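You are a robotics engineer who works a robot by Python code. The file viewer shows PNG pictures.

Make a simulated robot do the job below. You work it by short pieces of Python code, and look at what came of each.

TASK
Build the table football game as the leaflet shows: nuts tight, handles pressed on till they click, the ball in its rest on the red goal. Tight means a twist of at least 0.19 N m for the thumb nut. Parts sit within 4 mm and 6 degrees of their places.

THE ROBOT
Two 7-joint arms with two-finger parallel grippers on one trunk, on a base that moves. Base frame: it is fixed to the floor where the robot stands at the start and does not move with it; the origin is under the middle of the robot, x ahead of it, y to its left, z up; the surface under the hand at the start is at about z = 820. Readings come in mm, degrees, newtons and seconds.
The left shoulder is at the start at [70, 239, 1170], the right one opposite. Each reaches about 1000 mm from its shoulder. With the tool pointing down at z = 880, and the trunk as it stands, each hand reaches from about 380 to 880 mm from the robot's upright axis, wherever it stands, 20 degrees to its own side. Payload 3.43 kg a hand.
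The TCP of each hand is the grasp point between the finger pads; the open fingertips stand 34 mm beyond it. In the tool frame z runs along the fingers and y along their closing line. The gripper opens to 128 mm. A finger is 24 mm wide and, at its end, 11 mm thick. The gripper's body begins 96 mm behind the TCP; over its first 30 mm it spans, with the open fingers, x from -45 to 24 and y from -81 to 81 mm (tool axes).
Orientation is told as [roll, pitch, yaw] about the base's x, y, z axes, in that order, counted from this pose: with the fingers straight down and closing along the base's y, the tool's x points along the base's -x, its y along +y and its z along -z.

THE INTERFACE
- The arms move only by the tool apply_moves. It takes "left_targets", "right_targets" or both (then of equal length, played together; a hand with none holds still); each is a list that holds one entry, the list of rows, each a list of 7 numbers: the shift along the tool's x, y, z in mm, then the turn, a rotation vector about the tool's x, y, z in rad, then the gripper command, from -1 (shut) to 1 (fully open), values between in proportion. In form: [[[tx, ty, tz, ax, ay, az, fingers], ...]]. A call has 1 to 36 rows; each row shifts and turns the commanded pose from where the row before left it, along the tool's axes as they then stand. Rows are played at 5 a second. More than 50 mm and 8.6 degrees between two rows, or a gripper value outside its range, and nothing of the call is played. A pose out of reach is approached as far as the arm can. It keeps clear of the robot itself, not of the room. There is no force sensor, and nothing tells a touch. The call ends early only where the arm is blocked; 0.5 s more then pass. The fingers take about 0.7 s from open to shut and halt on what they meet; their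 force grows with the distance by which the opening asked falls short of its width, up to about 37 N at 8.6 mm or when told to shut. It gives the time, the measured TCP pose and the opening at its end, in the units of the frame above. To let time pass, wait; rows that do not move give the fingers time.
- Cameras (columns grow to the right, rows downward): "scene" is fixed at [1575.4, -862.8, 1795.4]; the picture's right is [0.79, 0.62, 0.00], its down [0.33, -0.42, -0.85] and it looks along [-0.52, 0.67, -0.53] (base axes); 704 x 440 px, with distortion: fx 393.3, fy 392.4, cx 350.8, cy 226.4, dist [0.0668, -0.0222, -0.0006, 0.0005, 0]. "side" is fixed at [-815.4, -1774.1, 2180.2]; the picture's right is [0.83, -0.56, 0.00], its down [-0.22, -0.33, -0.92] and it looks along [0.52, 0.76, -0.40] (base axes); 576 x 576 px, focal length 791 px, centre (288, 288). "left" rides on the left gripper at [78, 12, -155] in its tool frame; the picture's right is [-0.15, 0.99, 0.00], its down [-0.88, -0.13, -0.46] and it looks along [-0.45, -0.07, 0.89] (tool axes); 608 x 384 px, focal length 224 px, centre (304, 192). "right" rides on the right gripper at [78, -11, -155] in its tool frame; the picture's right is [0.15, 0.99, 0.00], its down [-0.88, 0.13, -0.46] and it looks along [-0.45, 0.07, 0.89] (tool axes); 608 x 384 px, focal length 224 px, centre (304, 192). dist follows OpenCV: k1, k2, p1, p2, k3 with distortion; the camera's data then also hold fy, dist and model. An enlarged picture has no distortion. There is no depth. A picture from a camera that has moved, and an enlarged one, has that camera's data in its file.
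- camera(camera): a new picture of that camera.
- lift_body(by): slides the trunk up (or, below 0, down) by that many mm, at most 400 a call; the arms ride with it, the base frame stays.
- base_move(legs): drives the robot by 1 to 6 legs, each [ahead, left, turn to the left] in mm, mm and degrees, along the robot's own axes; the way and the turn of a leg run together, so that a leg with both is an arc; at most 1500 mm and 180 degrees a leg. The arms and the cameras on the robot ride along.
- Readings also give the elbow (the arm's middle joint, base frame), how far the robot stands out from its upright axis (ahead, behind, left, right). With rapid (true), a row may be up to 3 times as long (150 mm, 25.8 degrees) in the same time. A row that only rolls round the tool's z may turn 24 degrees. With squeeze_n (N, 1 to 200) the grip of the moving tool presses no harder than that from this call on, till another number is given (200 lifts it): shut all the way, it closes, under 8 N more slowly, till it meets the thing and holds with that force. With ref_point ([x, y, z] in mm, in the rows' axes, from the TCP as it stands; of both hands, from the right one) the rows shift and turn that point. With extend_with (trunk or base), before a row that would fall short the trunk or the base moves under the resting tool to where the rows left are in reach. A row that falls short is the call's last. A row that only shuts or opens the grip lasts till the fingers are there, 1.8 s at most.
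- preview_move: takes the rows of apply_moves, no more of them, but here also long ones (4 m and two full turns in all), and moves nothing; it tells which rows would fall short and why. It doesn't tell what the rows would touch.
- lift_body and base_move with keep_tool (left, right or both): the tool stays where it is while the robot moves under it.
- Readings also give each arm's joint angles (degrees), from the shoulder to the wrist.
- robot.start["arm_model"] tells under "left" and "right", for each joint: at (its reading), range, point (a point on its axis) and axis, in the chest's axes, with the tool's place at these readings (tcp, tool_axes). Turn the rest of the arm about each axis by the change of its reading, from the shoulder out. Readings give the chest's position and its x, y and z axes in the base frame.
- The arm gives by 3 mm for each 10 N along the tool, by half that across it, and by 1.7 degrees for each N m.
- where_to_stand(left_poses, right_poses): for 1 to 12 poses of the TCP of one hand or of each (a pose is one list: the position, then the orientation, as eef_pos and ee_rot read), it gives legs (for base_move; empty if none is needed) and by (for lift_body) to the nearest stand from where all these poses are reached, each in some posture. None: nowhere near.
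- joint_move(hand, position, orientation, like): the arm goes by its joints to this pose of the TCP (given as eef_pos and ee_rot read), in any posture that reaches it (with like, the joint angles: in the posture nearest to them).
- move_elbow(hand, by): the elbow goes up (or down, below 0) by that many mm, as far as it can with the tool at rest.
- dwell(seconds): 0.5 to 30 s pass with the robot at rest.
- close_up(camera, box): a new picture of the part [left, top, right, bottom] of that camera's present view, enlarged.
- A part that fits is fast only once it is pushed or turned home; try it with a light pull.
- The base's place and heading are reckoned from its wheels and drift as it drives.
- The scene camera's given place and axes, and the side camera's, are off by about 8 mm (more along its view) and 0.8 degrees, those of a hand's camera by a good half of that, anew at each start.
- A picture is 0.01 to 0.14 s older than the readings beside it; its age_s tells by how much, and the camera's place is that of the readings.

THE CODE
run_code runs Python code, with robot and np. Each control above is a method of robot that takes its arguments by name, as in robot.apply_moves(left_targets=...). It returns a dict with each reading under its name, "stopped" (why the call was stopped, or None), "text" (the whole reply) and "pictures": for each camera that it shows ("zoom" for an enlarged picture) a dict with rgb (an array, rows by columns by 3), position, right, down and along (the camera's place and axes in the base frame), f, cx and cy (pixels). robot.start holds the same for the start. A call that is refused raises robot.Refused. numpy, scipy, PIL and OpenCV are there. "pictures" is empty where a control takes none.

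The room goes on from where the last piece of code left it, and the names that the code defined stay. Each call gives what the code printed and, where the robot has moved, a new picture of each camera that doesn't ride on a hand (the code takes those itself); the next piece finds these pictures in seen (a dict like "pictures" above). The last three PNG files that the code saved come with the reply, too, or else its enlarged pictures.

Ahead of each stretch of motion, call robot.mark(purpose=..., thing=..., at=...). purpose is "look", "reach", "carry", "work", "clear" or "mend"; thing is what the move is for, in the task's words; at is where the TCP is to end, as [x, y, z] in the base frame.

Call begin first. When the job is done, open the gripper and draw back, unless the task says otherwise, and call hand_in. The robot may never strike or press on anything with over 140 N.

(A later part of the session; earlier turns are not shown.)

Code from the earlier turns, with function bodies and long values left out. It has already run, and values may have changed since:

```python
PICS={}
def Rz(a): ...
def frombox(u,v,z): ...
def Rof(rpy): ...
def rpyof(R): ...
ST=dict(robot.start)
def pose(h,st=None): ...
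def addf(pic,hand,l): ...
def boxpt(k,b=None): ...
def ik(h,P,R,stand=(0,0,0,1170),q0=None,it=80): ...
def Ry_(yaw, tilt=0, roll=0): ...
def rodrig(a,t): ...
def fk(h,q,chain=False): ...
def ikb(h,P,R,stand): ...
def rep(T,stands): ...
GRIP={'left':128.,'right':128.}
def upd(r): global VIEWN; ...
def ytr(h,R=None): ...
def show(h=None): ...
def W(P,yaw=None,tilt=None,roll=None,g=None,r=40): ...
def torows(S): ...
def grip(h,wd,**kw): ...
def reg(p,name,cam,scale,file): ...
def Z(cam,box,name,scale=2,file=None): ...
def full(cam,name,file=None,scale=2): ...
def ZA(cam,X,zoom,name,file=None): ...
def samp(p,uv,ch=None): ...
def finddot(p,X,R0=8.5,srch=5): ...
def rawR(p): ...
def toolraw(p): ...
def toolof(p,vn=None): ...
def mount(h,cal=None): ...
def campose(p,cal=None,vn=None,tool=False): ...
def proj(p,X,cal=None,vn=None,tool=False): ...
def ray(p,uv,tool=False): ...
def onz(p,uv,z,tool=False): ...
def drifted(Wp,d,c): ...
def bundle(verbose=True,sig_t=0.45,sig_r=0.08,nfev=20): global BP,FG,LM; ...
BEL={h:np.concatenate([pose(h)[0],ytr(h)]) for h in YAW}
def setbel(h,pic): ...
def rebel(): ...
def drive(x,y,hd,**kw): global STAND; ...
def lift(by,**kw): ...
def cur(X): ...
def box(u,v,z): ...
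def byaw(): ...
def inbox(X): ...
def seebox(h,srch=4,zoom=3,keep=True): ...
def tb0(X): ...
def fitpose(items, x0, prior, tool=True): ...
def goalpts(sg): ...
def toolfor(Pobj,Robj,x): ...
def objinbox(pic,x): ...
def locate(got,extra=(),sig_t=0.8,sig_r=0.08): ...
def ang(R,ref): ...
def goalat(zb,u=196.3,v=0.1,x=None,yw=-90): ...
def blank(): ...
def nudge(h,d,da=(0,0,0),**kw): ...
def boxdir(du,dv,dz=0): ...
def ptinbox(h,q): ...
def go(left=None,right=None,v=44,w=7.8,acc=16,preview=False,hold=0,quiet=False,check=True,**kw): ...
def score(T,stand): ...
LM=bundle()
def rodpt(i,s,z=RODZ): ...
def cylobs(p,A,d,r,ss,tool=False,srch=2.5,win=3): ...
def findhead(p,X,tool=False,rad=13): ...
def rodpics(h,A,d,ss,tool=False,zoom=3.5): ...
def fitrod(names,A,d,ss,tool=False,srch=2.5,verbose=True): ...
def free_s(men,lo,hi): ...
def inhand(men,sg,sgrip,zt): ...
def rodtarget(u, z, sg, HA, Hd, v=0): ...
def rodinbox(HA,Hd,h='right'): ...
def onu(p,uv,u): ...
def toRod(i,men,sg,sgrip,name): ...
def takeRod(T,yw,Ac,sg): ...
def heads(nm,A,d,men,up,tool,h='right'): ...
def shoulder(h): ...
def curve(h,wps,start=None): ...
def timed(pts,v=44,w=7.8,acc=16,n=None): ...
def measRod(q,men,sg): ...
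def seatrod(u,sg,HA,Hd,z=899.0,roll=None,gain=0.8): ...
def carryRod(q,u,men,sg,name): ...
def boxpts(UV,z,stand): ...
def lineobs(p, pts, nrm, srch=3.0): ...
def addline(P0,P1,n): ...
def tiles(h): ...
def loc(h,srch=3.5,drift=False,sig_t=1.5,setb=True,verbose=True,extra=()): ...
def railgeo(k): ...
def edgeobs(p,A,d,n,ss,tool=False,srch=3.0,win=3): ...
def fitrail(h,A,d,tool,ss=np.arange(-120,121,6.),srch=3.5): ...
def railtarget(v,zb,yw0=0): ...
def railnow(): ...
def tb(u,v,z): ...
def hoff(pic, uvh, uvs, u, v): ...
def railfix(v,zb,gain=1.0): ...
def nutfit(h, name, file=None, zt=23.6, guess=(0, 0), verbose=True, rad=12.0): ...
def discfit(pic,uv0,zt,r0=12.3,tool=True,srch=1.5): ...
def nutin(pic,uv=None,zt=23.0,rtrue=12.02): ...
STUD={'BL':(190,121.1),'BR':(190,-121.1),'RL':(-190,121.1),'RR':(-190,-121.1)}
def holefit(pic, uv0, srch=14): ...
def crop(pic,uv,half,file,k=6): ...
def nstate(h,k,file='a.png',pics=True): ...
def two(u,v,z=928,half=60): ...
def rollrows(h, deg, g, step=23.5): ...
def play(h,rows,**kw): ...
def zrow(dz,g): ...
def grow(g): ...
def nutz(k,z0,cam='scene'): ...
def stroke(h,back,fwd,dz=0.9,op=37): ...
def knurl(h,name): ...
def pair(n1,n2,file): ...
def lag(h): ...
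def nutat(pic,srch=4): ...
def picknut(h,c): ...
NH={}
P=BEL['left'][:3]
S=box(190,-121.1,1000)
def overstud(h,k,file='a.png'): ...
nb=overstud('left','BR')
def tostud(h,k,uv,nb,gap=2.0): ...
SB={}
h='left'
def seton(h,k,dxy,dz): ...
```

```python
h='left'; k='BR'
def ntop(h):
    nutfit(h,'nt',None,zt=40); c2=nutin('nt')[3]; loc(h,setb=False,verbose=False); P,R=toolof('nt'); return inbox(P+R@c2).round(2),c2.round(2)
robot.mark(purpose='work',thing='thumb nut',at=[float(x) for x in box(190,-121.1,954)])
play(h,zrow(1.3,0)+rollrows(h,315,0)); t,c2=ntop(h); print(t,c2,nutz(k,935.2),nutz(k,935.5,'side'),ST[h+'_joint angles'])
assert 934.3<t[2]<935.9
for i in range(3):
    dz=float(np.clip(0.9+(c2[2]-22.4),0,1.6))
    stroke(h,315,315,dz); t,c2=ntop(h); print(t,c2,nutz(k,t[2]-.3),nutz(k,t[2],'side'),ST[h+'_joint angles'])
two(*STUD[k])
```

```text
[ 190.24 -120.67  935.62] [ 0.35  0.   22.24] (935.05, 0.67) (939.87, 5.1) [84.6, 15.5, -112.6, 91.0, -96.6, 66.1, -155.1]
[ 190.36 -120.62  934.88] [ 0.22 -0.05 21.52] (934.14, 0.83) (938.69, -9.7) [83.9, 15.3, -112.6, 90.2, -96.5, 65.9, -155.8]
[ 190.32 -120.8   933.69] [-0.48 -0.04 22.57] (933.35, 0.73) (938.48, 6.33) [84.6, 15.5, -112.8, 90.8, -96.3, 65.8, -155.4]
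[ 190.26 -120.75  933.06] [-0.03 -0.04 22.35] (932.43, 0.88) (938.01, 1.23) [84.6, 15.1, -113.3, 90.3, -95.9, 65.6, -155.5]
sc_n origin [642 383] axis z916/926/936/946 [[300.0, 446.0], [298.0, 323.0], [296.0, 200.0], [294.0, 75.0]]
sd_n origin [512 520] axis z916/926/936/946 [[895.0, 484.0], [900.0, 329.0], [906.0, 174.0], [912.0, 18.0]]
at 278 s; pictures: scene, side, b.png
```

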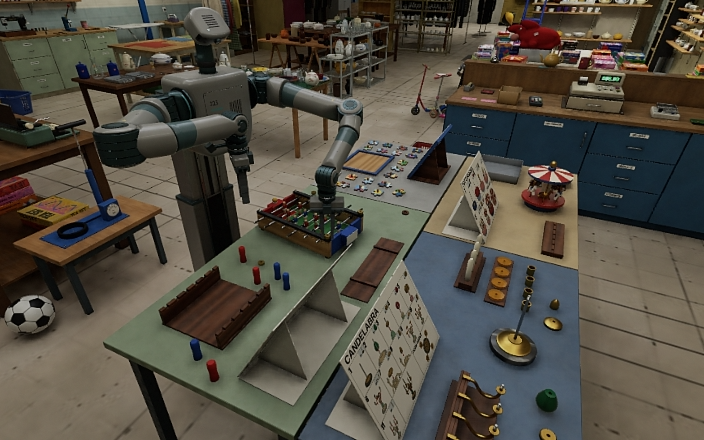

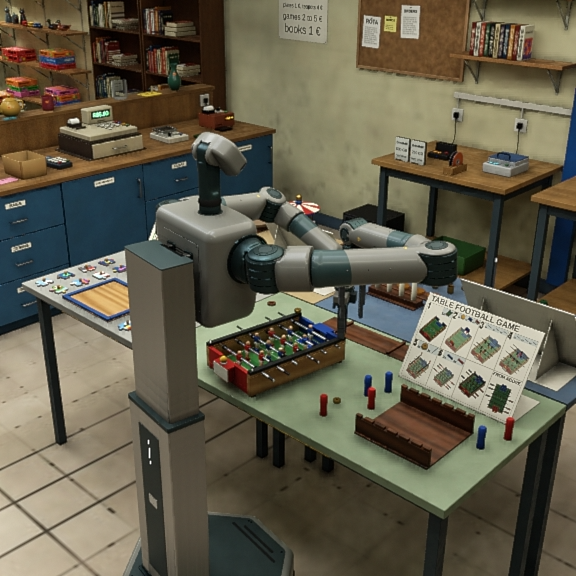

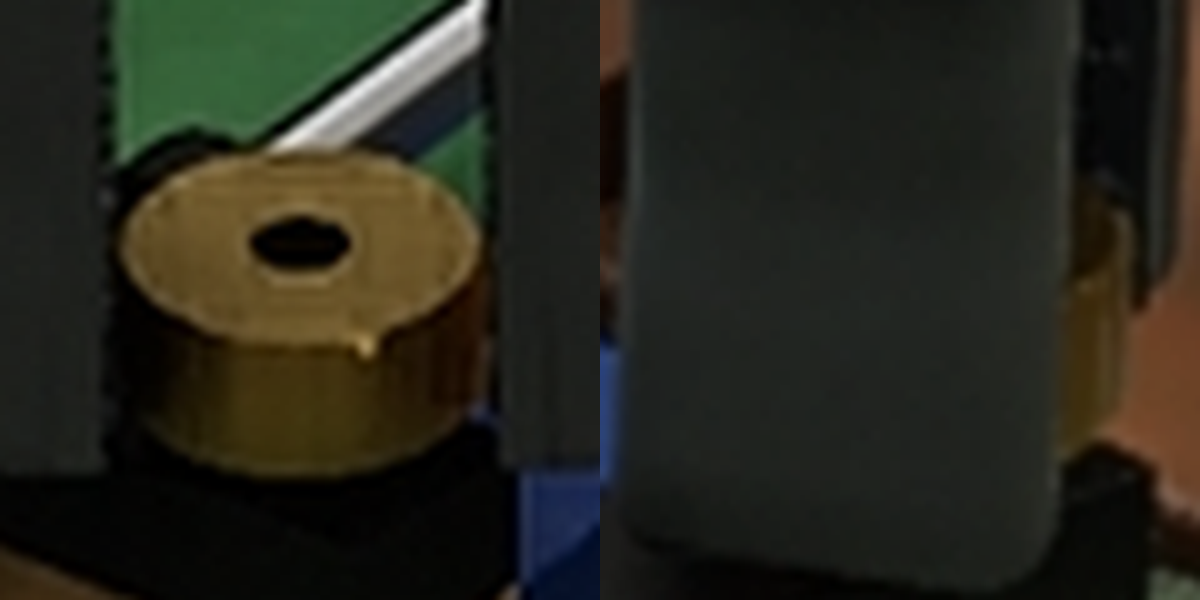

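```python
def finalstroke(h,k,deg=240,z0=932.0):
    play(h,grow(37)+rollrows(h,-deg,37)); play(h,grow(0),squeeze_n=30); a=knurl(h,'k0')
    n=int(np.ceil((deg-60)/23)); fast=[(deg-60)/n]*n
    play(h,[[0,0,0,0,0,float(np.radians(x)),-1] for x in fast+[16,12,9,8,6,5,4]])
    b=knurl(h,'k1'); print(a,b,'lag',lag(h),'z',nutz(k,z0),nutz(k,z0+.4,'side'),ntop(h)); pair('k0','k1','a.png'); two(*STUD[k]); show(h)
finalstroke('left','BR')
```

```text
([(-6.8, 5.4), (-8.0, 9.3)], array([-0.54, -0.05, 21.93])) ([(0.5, 4.7), (2.1, 13.9)], array([-0.36, -0.03, 23.16])) lag 0.59 z (931.87, 0.5) (938.07, -2.51) (array([ 190.3 , -120.57,  932.51]), array([-0.35, -0.03, 23.14]))
sc_n origin [642 383] axis z916/926/936/946 [[300.0, 446.0], [298.0, 323.0], [296.0, 200.0], [294.0, 75.0]]
sd_n origin [512 520] axis z916/926/936/946 [[895.0, 484.0], [900.0, 329.0], [906.0, 174.0], [912.0, 18.0]]
left [707.5 125.4 955.5] [-49.4  -0.1   0. ] w 25.0 q [84.2, 15.3, -113.1, 90.5, -96.7, 65.7, -155.0]
t 286.3 stopped None base [121.5, 58.4, 3.5] chest z 1391.8
at 286 s; pictures: scene, side, a.png, b.png
```

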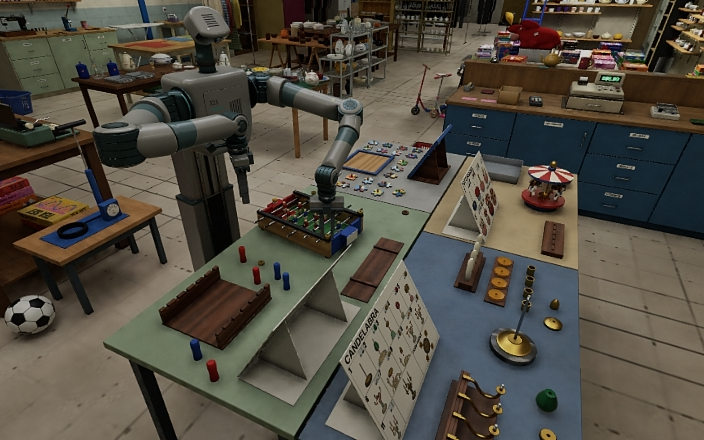

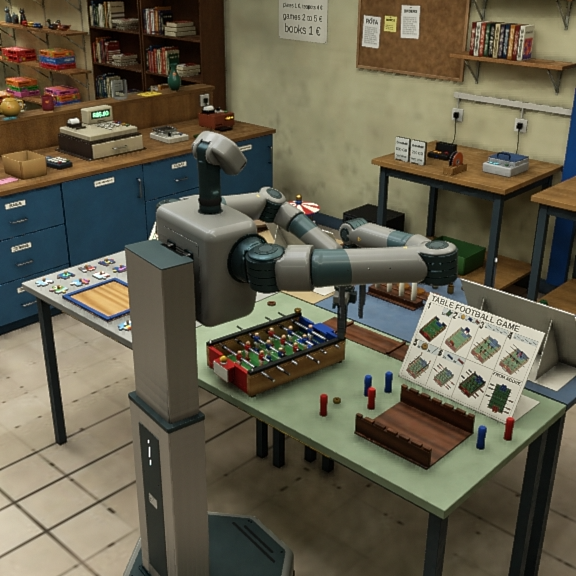

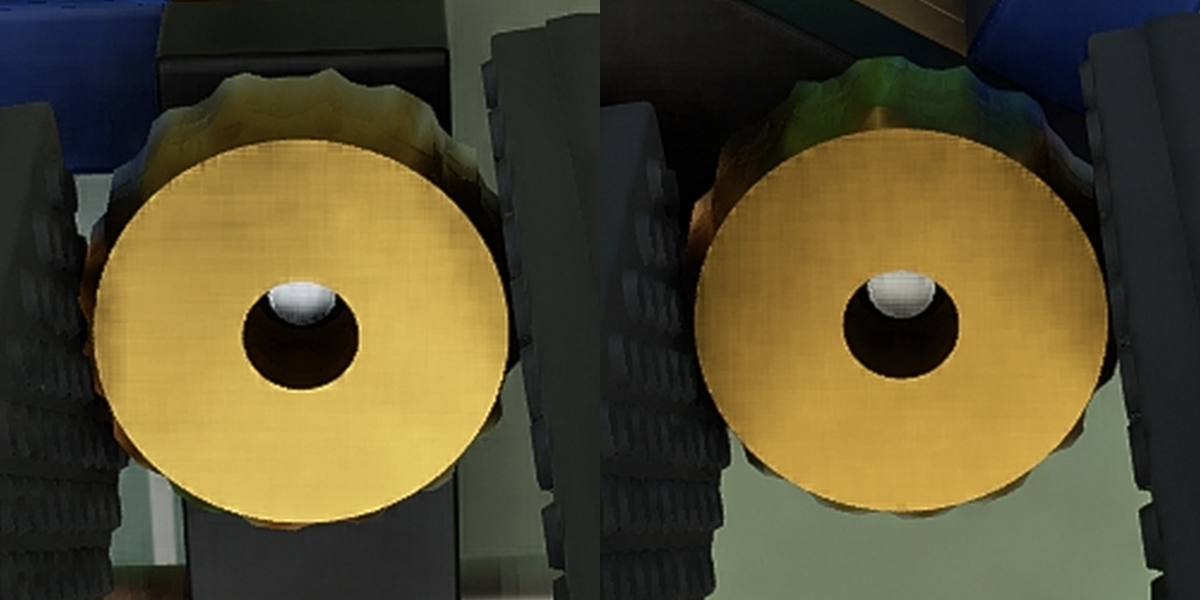

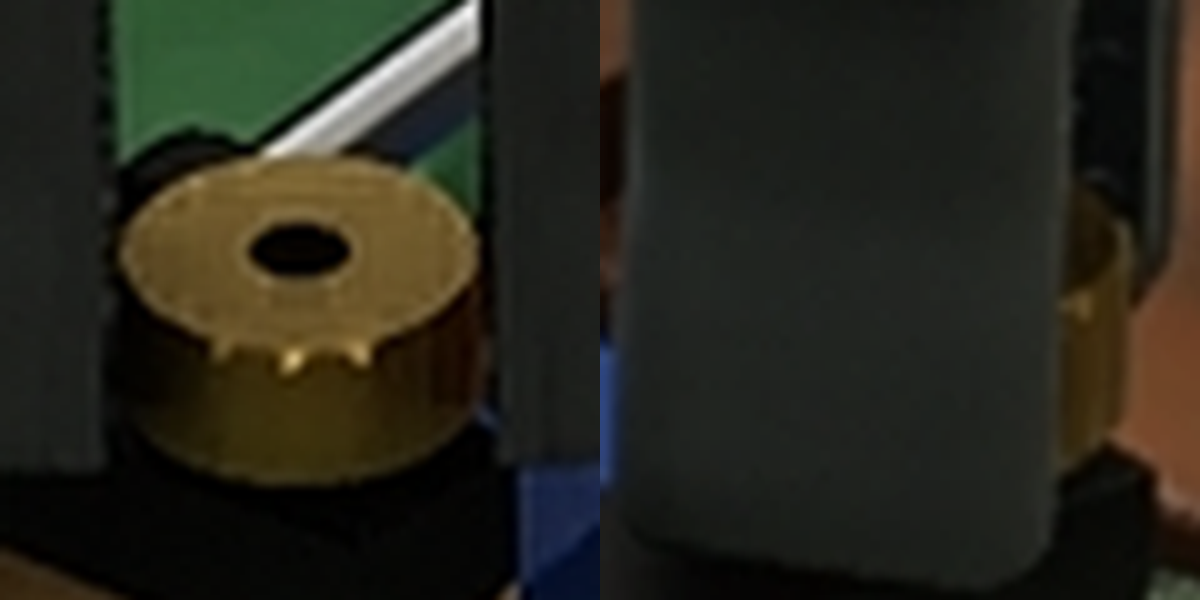

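```python
for k in LM: print(k,np.round(LM[k],1),end='; ')
ZA('side',[600,-110,860],6,'h1','a.png'); ZA('scene',[600,-110,860],6,'h2','b.png'); ZA('scene',[780,-500,860],6,'h3','c.png')
```

```text
nut0 [534.4 -80.  834.9]; ball [765.4 653.4 837.1]; ring [840.3 529.7 874. ]; h1a [830.8 379.7 847.7]; hR1 [ 459.7 -108.8  889.5]; hR2 [ 607.4 -162.   889.5]; bg_br [ 480.8 -213.2  868.8]; e0 [ 450.8 -274.4  881.7]; e1 [ 459.6 -314.9  881.7]; e2 [ 469.  -356.7  881.8]; e3 [ 477.9 -397.3  881.6]; e4 [ 487.1 -438.7  881.6]; e5 [ 496.5 -479.7  881.7]; hB1 [647.3 -95.7 889.4]; hB2 [ 717.2 -116.2  889.5]; bg_bl [ 402.8 -222.2  868.8]; nut2 [415.9 543.4 834.9]; nut3 [528.1 601.  834.9]; hB3 [ 736.3 -501.9  889.4]; hR3 [ 837.2 -516.1  889.3]; rg_bl [838.9 488.3 868.9]; rg_br [813.2 562.9 868.8]; bg_f1 [ 393.4 -197.4  868.8]; bg_f2 [ 391.7 -181.4  869.3]; bg_f3 [ 484.1 -186.6  869.6]; rk1 [ 478.5 -243.2  884.6]; h1b [916.6   9.  847.8]; h2b [954.4  16.5 847.7]; h2a [868.1 386.8 847.8];
at 286 s; pictures: a.png, b.png, c.png
```

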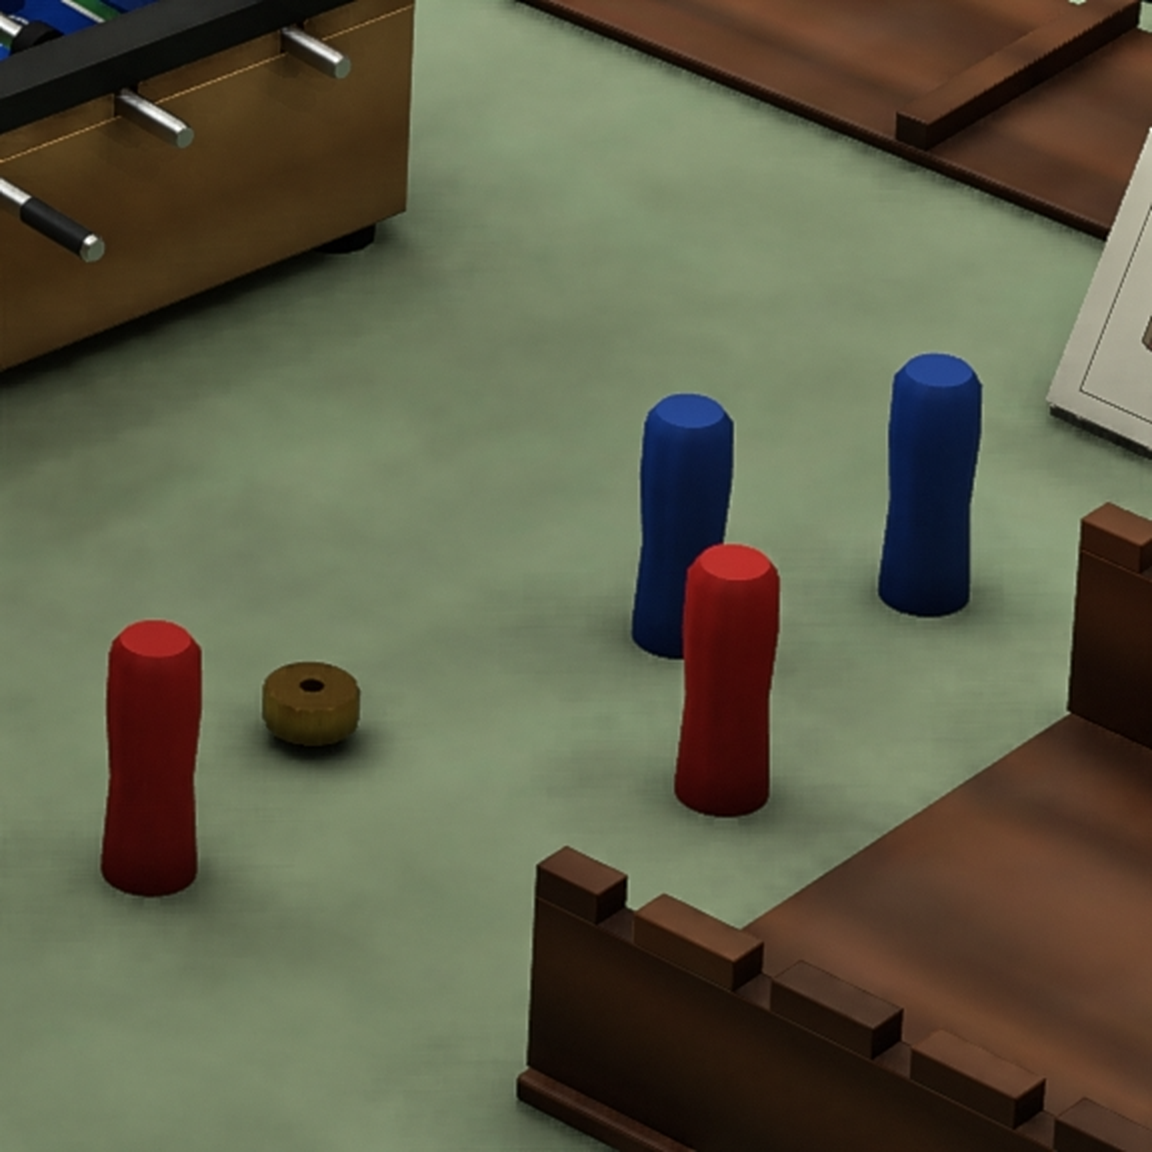

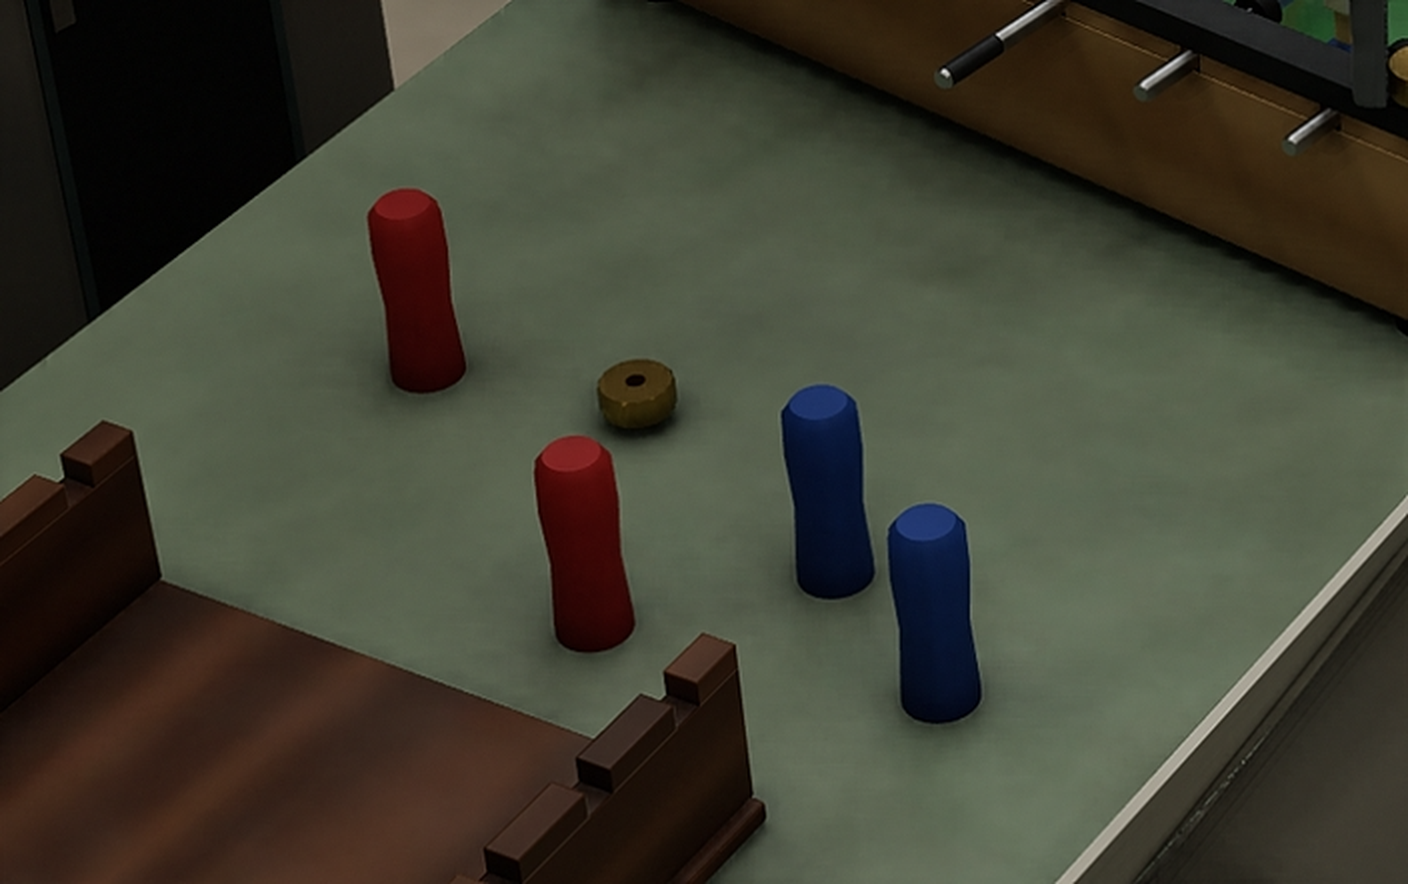

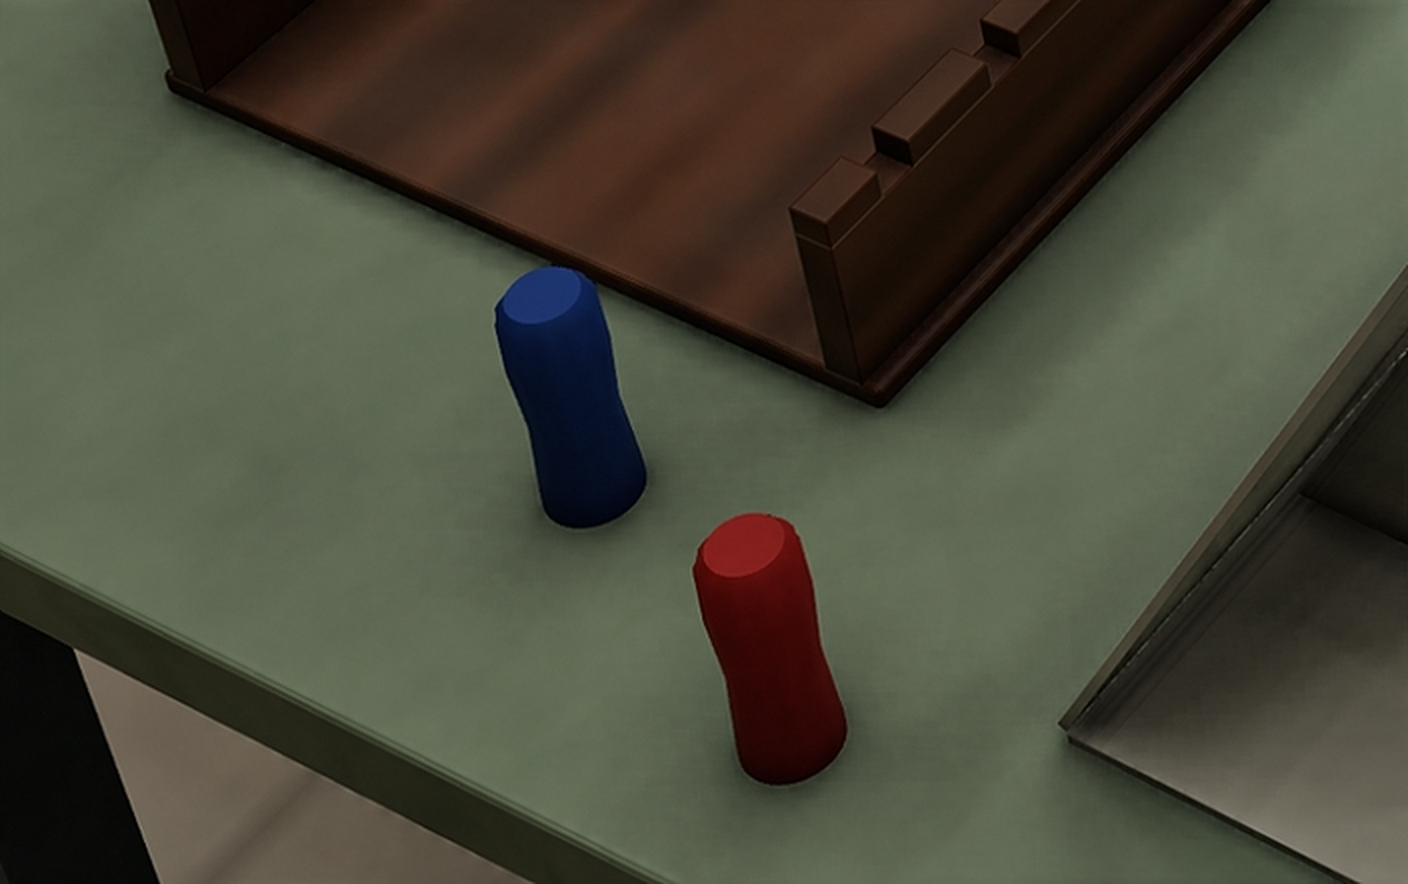

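```python
X=LM['hR1']; C,_=campose(PICS['h1']); n=np.cross(X-C,[0,0,1]); n/=np.linalg.norm(n); prof=[]
for z in np.arange(0,71,4):
    t=np.arange(-16,16,0.05); pr=samp(PICS['h1'],proj('h1',np.array([X[0],X[1],819.7+z])+t[:,None]*n)); f=np.log(pr[:,0]+10)-np.log(pr[:,1]+10); th=(np.nanmax(f)+np.nanmin(f))/2; i=np.where(f>th)[0]
    prof.append((int(z),round(t[i[-1]]-t[i[0]],1),round((t[i[-1]]+t[i[0]])/2,1)))
print(prof)
print('rack',onz('h2',(105,422),885).round(),onz('h2',(735,645),885).round(),onz('h3',(828,228),885).round(),onz('h3',(172,80),826).round(),'leaflet',onz('h3',(1065,730),822).round())
N1=onz('s7',(107,245),835.4); print('nut1',N1); LM['nut1']=N1
by=byaw(); al=38
def pickT(k,yaw,al=38,zc=855,z0=15):
    R=Ry_(yaw,al); X=cur(LM[k]).copy(); X[2]=zc; return X-R[:,2]*z0,R
def placeT(u,side,al=38,vc=200,z0=15):
    R=Ry_(by+90*side,-(90-al)); return box(u,side*vc,899.7)-R[:,2]*z0,R
TA={'n1':('left',cur(N1)+[0,0,24],Ry_(120)),'RL':('left',box(-190,121,1000),Ry_(180)),'n0':('right',cur(LM['nut0'])+[0,0,24],Ry_(-90)),'RR':('right',box(-190,-121,1000),Ry_(-90)),
 'stK':('left',box(-155,145,960),Ry_(by+90)),'st3':('left',box(31,145,922),Ry_(by+90)),
 'pR1':('right',*pickT('hR1',-20)),'pR2':('right',*pickT('hR2',0)),'pR3':('right',*pickT('hR3',20)),
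 'RK':('right',*placeT(-155,-1,vc=240)),'R3':('right',*placeT(31,-1)),'pB3':('left',*pickT('hB3',-30))}
rep(TA,[(100,-130,0,1390),(150,-200,0,1390),(150,-200,-15,1390),(120,-130,-15,1390),(150,-200,-15,1280)])
```

```text
[(0, np.float64(23.7), np.float64(0.3)), (4, np.float64(23.7), np.float64(0.3)), (8, np.float64(23.1), np.float64(0.2)), (12, np.float64(22.5), np.float64(0.3)), (16, np.float64(22.1), np.float64(0.3)), (20, np.float64(21.8), np.float64(0.3)), (24, np.float64(21.0), np.float64(0.3)), (28, np.float64(20.6), np.float64(0.3)), (32, np.float64(21.2), np.float64(0.3)), (36, np.float64(21.6), np.float64(0.4)), (40, np.float64(22.2), np.float64(0.3)), (44, np.float64(22.8), np.float64(0.3)), (48, np.float64(23.3), np.float64(0.4)), (52, np.float64(23.4), np.float64(0.4)), (56, np.float64(23.4), np.float64(0.3)), (60, np.float64(23.0), np.float64(0.4)), (64, np.float64(22.8), np.float64(0.3)), (68, np.float64(21.4), np.float64(0.4))]
rack [ 477. -241.  885.] [ 710. -189.  885.] [ 768. -443.  885.] [ 532. -495.  826.] leaflet [ 887. -475.  822.]
nut1 [273.95 514.77 835.4 ]
(100, -130, 0, 1390) n1 m37 j2 98 j4 107 j7 -36 | RL X5 | n0 m32 j2 9 j4 100 j7 8 | RR X14 | stK m10 j2 99 j4 134 j7 -41 | st3 m36 j2 78 j4 108 j7 -52 | pR1 m10 j2 -13 j4 113 j7 -15 | pR2 m1 j2 13 j4 113 j7 -55 | pR3 m28 j2 49 j4 76 j7 -144 | RK m20 j2 28 j4 124 j7 -16 | R3 m43 j2 20 j4 98 j7 -27 | pB3 X148
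(150, -200, 0, 1390) n1 m38 j2 100 j4 96 j7 -71 | RL m7 j2 116 j4 137 j7 30 | n0 m22 j2 -1 j4 97 j7 16 | RR X119 | stK m16 j2 108 j4 128 j7 -56 | st3 m38 j2 87 j4 106 j7 -62 | pR1 m2 j2 -21 j4 106 j7 -16 | pR2 m6 j2 0 j4 111 j7 -47 | pR3 m19 j2 52 j4 91 j7 -132 | RK m12 j2 18 j4 122 j7 -12 | R3 m35 j2 12 j4 98 j7 -5 | pB3 m5 j2 -18 j4 64 j7 -98
(150, -200, -15, 1390) n1 m26 j2 96 j4 92 j7 -35 | RL m10 j2 131 j4 134 j7 29 | n0 m9 j2 -14 j4 87 j7 3 | RR X211 | stK m18 j2 122 j4 126 j7 -52 | st3 m35 j2 103 j4 109 j7 -61 | pR1 X12 | pR2 m5 j2 -9 j4 103 j7 -60 | pR3 m30 j2 31 j4 78 j7 -138 | RK m21 j2 10 j4 116 j7 -17 | R3 m21 j2 -2 j4 87 j7 -28 | pB3 m11 j2 -2 j4 79 j7 -84
(120, -130, -15, 1390) n1 m1 j2 110 j4 105 j7 -22 | RL X12 | n0 m18 j2 -5 j4 92 j7 -0 | RR X113 | stK m8 j2 117 j4 136 j7 -34 | st3 m29 j2 98 j4 115 j7 -47 | pR1 m4 j2 -19 j4 109 j7 -30 | pR2 m1 j2 1 j4 107 j7 -65 | pR3 m11 j2 29 j4 66 j7 -161 | RK m25 j2 19 j4 119 j7 -22 | R3 m28 j2 5 j4 90 j7 -37 | pB3 m11 j2 -12 j4 59 j7 -93
(150, -200, -15, 1280) n1 m17 j2 130 j4 102 j7 -91 | RL X20 | n0 m8 j2 -15 j4 98 j7 11 | RR X237 | stK m7 j2 140 j4 133 j7 -78 | st3 m27 j2 115 j4 117 j7 -69 | pR1 X59 | pR2 m12 j2 -11 j4 116 j7 -56 | pR3 m33 j2 36 j4 91 j7 -139 | RK m15 j2 6 j4 129 j7 2 | R3 m21 j2 -2 j4 100 j7 -12 | pB3 m19 j2 1 j4 91 j7 -84
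at 286 s; pictures: none, as the robot has not moved
```

```python
h='left'
robot.mark(purpose='clear',thing='thumb nut',at=[float(x) for x in BEL[h][:3]+[0,0,40]])
play(h,grow(42),squeeze_n=18)
P=BEL[h][:3]; N1c=cur(LM['nut1']); N0=cur(LM['nut0'])
robot.mark(purpose='reach',thing='thumb nut',at=[float(N0[0]),float(N0[1]),859.])
go(left=[W([P[0],P[1],1005],-46,r=25),W([N1c[0]+70,N1c[1]+10,990],95,r=70),W([N1c[0],N1c[1],886],120)],
   right=[W([N0[0],N0[1],980],60,0,0,g=42,r=60),W([N0[0],N0[1],883],60,0,0)])
nutfit('left','nl','a.png',zt=51); cl=nutat('nl'); nutfit('right','nr','b.png',zt=48); cr=nutat('nr')
```

```text
left n 26 err [ 0.2  -2.58 -0.9 ] [ 0.4  0.2 -0.1]
left [273.  512.6 885.1] [120.4   0.2  -0.1] w 41.6 q [66.1, 89.4, -134.4, 136.9, -151.9, 51.0, 8.8]
t 293.2 stopped None base [121.5, 58.4, 3.5] chest z 1390.7
right n 26 err [-0.19 -0.3   1.2 ] [ 0.1 -0.4  0.3]
right [531.5 -80.6 884.2] [60.1 -0.4  0.3] w 41.8 q [67.3, 38.0, -111.3, 122.5, -125.5, 72.2, -142.9]
t 293.2 stopped None base [121.5, 58.4, 3.5] chest z 1390.7
nut: tool by height [-1.65  1.33 50.54] r 11.99 q 0.99 by size [-1.84  1.3  51.05] world [271.2 514.5 835.3]
nut: tool by height [-0.15 -1.5  48.52] r 12.07 q 1.00 by size [ 0.14 -1.52 47.79] world [532.6 -81.4 835.3]
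at 293 s; pictures: scene, side, a.png, b.png
```

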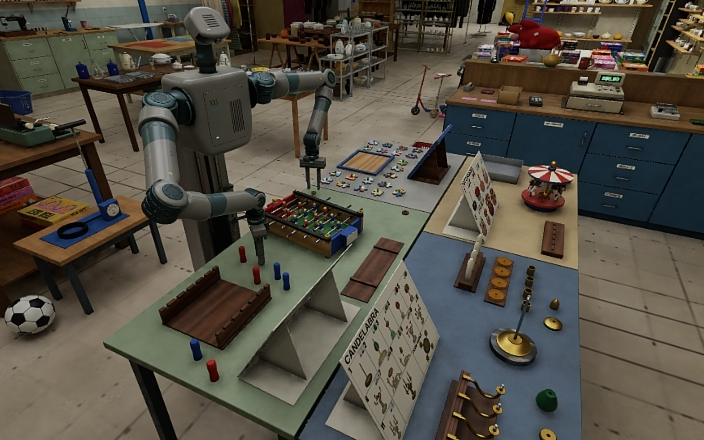

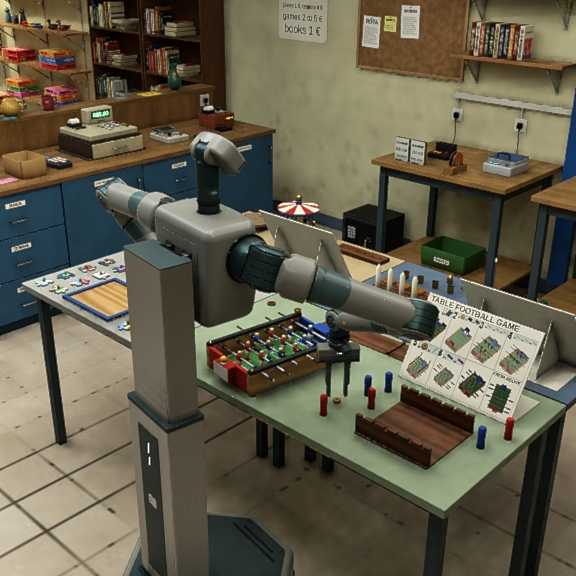

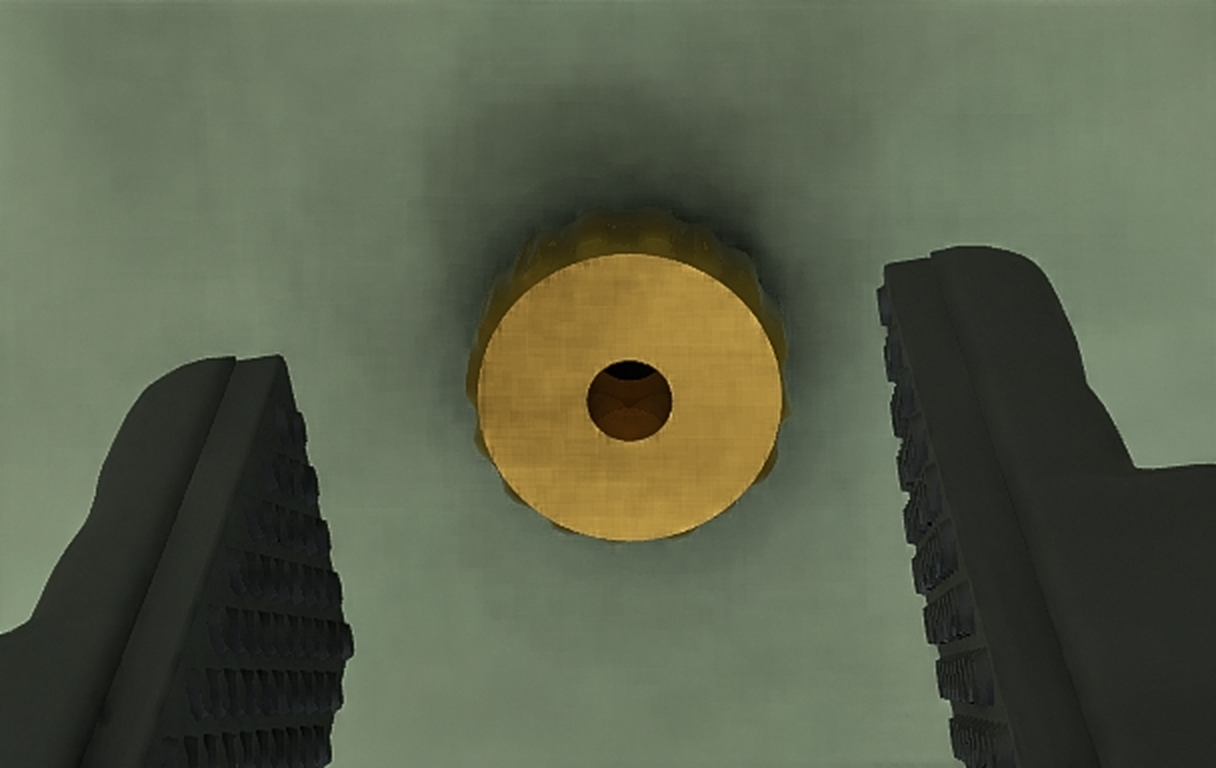

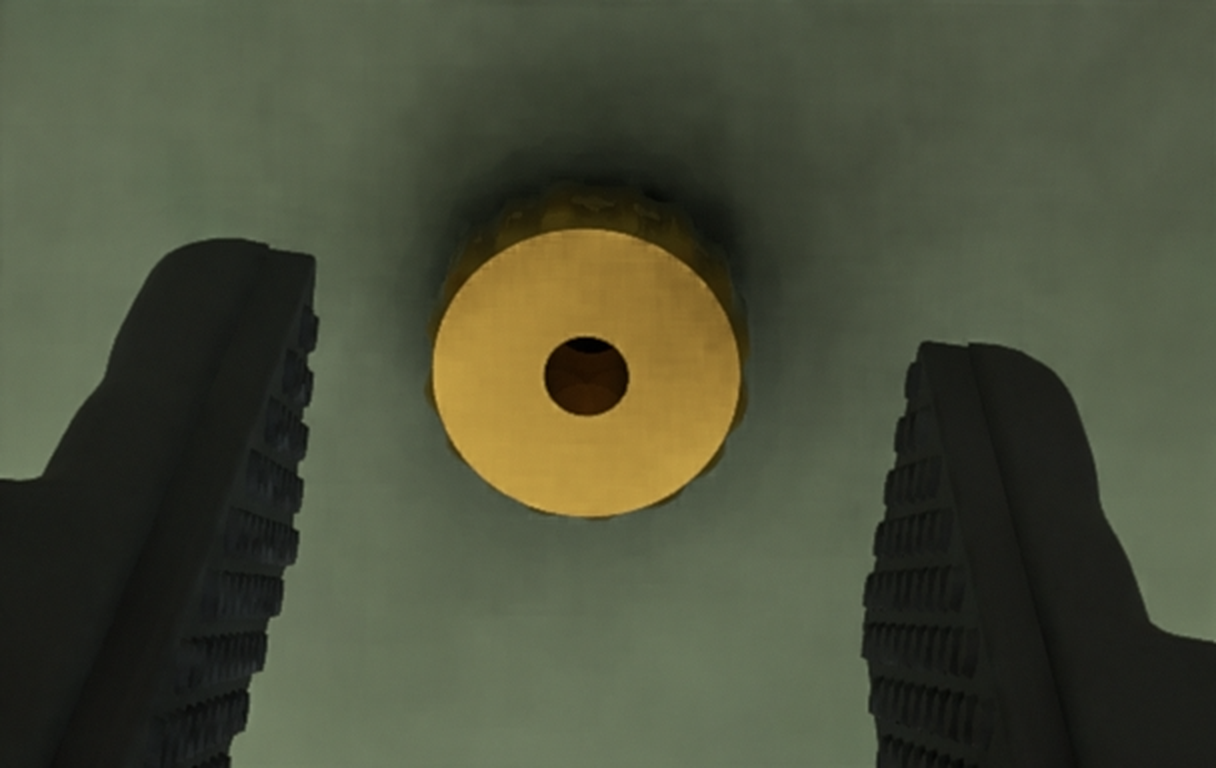

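```python
def tgt(h,c,zt=23.4,gain=0.85):
    return BEL[h][:3]+Ry_(*BEL[h][3:6])@np.array([gain*c[0],gain*c[1],(c[2]-zt) if zt else 0])
go(left=[W(tgt('left',cl))],right=[W(tgt('right',cr))],v=12,acc=8,quiet=True)
nutfit('left','nl',None,zt=24); cl=nutat('nl'); nutfit('right','nr',None,zt=24); cr=nutat('nr')
mv={h:[W(tgt(h,c,None))] for h,c in(('left',cl),('right',cr)) if abs(c[0])>0.8}
if mv: go(**mv,v=4,acc=4,quiet=True)
r=robot.apply_moves(left_targets=[grow(0)],right_targets=[grow(0)],squeeze_n=18); upd(r); GRIP['left']=GRIP['right']=0; show()
for h,f in(('left','a.png'),('right','b.png')):
    nutfit(h,'nt',f,zt=24); NH[h]=nutin('nt')[3]; print(h,NH[h])
```

```text
nut: tool by height [-0.83  0.16 24.61] r 12.08 q 1.00 by size [-0.46  0.22 23.71] world [271.6 515.7 835.3]
nut: tool by height [-0.38 -0.19 22.45] r 11.99 q 1.00 by size [-0.56 -0.18 22.83] world [532.1 -81.6 835.3]
left [272.5 514.9 859.4] [120.4   0.1   0. ] w 25.1 q [54.3, 85.9, -126.2, 132.9, -155.2, 48.3, 12.4]
right [533.  -81.7 857.3] [60.1 -0.3  0.2] w 25.1 q [65.1, 37.5, -112.1, 119.4, -127.6, 70.2, -143.8]
t 296.2 stopped None base [121.5, 58.4, 3.5] chest z 1390.3
left [-0.12 -0.07 23.64]
right [ 0.02 -0.14 22.63]
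at 296 s; pictures: scene, side, a.png, b.png
```

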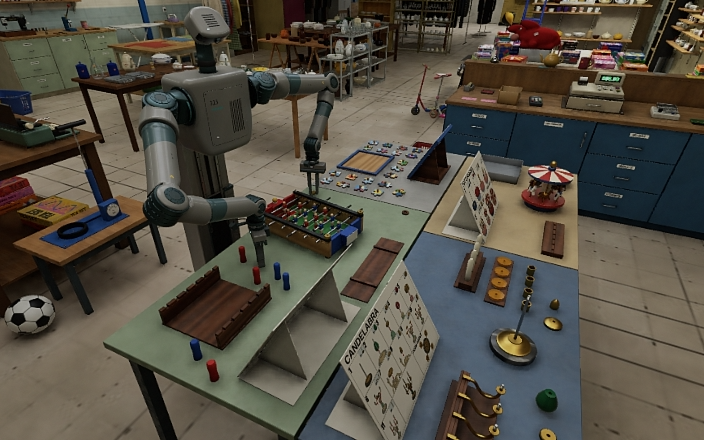

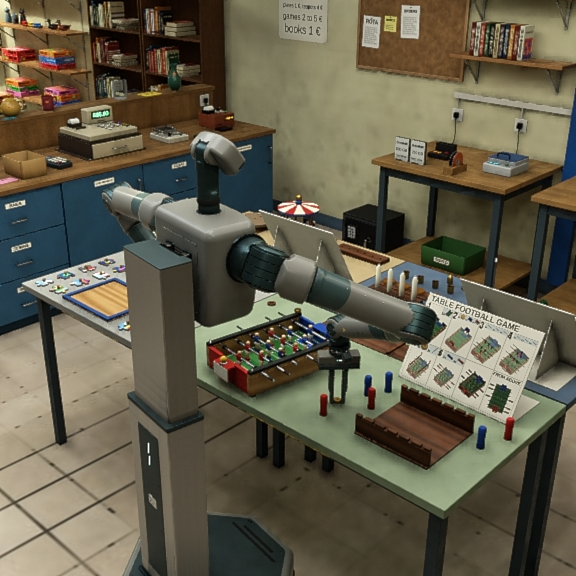

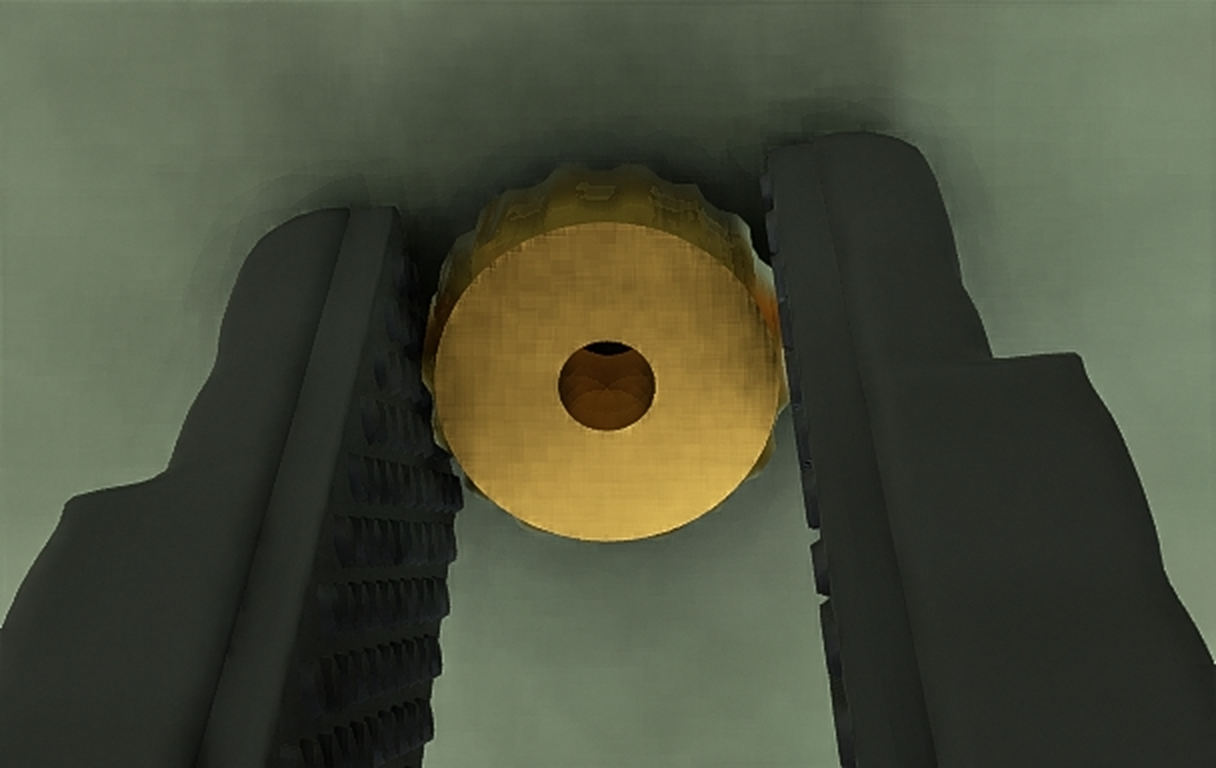

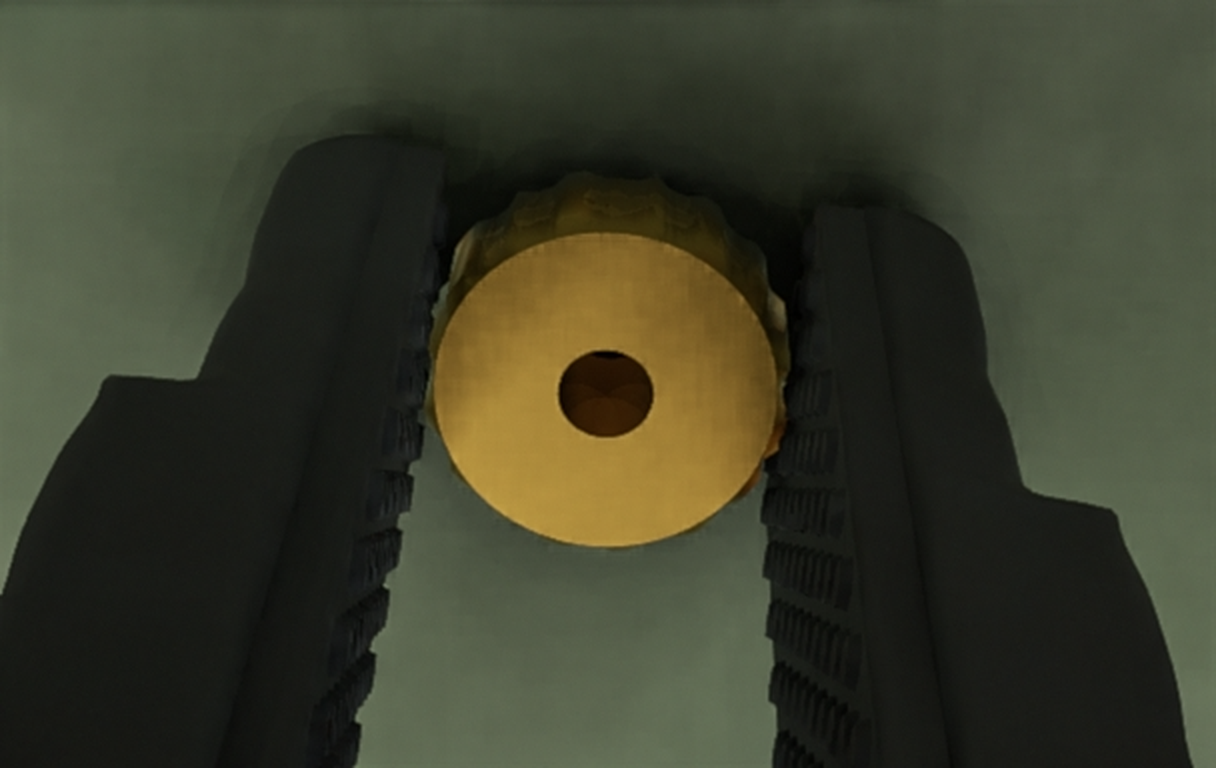

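```python
def ikn(h,P,R,stand,q0): return ik(h,P,R,stand,q0,60)
qL=[70,80,-110,120,-110,70,0]; qR=[70,20,-100,110,-110,70,-40]
def line(name,h,P,R,stand):
    q,n,m=ikn(h,P,R,stand,qL if h=='left' else qR); return '%s %s'%(name,('X%.0f'%n) if n>1.5 else 'm%.0f(%.0f,%.0f,%.0f,%.0f)'%(m,q[1],q[3],q[5],q[6]))
for stand in [(80,-150,0,1400),(100,-200,0,1400),(60,-200,0,1400),(120,-240,0,1400),(60,-150,0,1360)]:
    out=[line('RL','left',box(-190,121,1000),Ry_(180),stand),line('stK','left',box(-155,145,960),Ry_(by+90),stand),line('st3','left',box(31,145,922),Ry_(by+90),stand),
      line('RK','right',*placeT(-155,-1,vc=240),stand),line('RKh','right',*placeT(-155,-1),stand),line('R3','right',*placeT(31,-1),stand)]
    for k,yws in(('hR1',(0,30,60)),('hR2',(0,30,60)),('hR3',(0,30))):
        out+=[line(k+'@%d'%y,'right',*pickT(k,y),stand) for y in yws]
    out+=[line('hB3@%d'%y,'left',*pickT('hB3',y),stand) for y in (-30,-60)]
    print(stand,' | '.join(out))
```

```text
(80, -150, 0, 1400) RL m5(103,139,54,46) | stK m15(97,129,51,-44) | st3 m42(76,102,62,-57) | RK m25(23,119,53,-24) | RKh m24(18,116,54,-21) | R3 m39(16,92,38,-32) | hR1@0 m7(-7,115,99,-36) | hR1@30 X58 | hR1@60 X23 | hR2@0 m2(11,108,82,-57) | hR2@30 X42 | hR2@60 m13(34,106,37,-144) | hR3@0 m16(45,77,36,-115) | hR3@30 m4(37,66,-7,-121) | hB3@-30 X133 | hB3@-60 X67
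(100, -200, 0, 1400) RL m11(108,133,47,35) | stK m20(102,124,45,-54) | st3 m45(81,99,59,-65) | RK m21(17,117,56,-21) | RKh m18(12,113,55,-18) | R3 m33(10,90,38,-26) | hR1@0 m10(-13,110,100,-36) | hR1@30 X28 | hR1@60 X43 | hR2@0 m6(3,105,85,-52) | hR2@30 X43 | hR2@60 m9(28,106,43,-140) | hR3@0 m10(43,83,43,-109) | hR3@30 m22(42,75,7,-141) | hB3@-30 m3(-20,51,46,-106) | hB3@-60 m2(-17,51,50,170)
(60, -200, 0, 1400) RL m14(104,130,52,34) | stK m23(98,121,49,-56) | st3 m51(76,93,61,-67) | RK m26(17,113,52,-20) | RKh m23(12,109,52,-17) | R3 m32(9,83,36,-34) | hR1@0 m10(-10,108,96,-41) | hR1@30 X33 | hR1@60 X20 | hR2@0 m7(4,100,80,-57) | hR2@30 X26 | hR2@60 m14(26,100,37,-141) | hR3@0 m16(39,74,38,-111) | hR3@30 m5(33,65,-4,-123) | hB3@-30 X13 | hB3@-60 m4(-19,36,40,168)
(120, -240, 0, 1400) RL m16(112,128,42,25) | stK m25(105,119,39,-63) | st3 m48(84,96,56,-72) | RK m16(11,114,57,-19) | RKh m14(7,110,56,-15) | R3 m28(5,88,39,-22) | hR1@0 m5(-18,106,102,-38) | hR1@30 X13 | hR1@60 X58 | hR2@0 m9(-3,102,86,-50) | hR2@30 X34 | hR2@60 m6(24,106,47,-137) | hR3@0 m6(42,88,48,-103) | hR3@30 m30(45,82,19,-140) | hB3@-30 m10(-13,65,51,-99) | hB3@-60 m6(-13,64,57,166)
(60, -150, 0, 1360) RL m4(105,140,61,42) | stK m13(99,131,58,-48) | st3 m41(77,103,67,-58) | RK m21(24,123,55,-18) | RKh m25(18,119,56,-15) | R3 m39(16,93,40,-30) | hR1@0 m11(-6,119,99,-36) | hR1@30 X47 | hR1@60 X6 | hR2@0 m6(12,110,83,-59) | hR2@30 X15 | hR2@60 m18(34,108,37,-143) | hR3@0 m22(45,78,37,-117) | hR3@30 X80 | hB3@-30 X116 | hB3@-60 X51
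at 296 s; pictures: none, as the robot has not moved
```

```python
p=full('scene','s11',None)
print('small table legs',[onz('s11',uv,0).round() for uv in((328,526),(178,626),(112,595))],'ball',onz('s11',(60,630),110).round())
SA=np.array([110.,-230.,0.])
def prebase(X,new):
    x0,y0,h0=ST['robot x, y, heading']; q=Rz(-np.radians(new[2]))@(np.array(X)-[new[0],new[1],0]); return Rz(np.radians(h0))@q+[x0,y0,0]
WL=prebase(box(-190,121.1,1012),SA); print(WL)
for yw in(290,300,310): print(yw,ik('left',box(-190,121.1,965),Ry_(yw),(*SA,1390),[80,100,-120,125,-130,50,150])[0].round())
for yw in(110,120,130): print(yw,ik('right',box(-190,-121.1,965),Ry_(yw),(121.5,58.4,3.5,1390),ST['right_joint angles'])[0].round())
PL=BEL['left'][:3]; PR=BEL['right'][:3]
pl=[W([PL[0],PL[1],900],124,r=25),W(WL,295)]; pr=[W([PR[0],PR[1],975],64,r=45),W(box(-190,-121.1,1000),120)]
go(left=pl,right=pr,preview=True)
```

```text
small table legs [array([-915.,  136.,    0.]), array([-799., -436.,   -0.]), array([-1113.,  -508.,     0.])] ball [-899. -683.  110.]
[ 288.63  643.41 1012.  ]
290 [  50.  108. -101.  127. -115.   44.  139.]
300 [  55.  109. -105.  127. -115.   46.  148.]
310 [  62.  109. -110.  127. -115.   49.  156.]
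110 [  75.   -7. -121.  136. -121.   82. -137.]
120 [  77.   -8. -123.  136. -121.   79. -146.]
130 [  80.  -10. -125.  136. -121.   76. -153.]
26 rows: every row is in reach
at 296 s; pictures: scene, side
```

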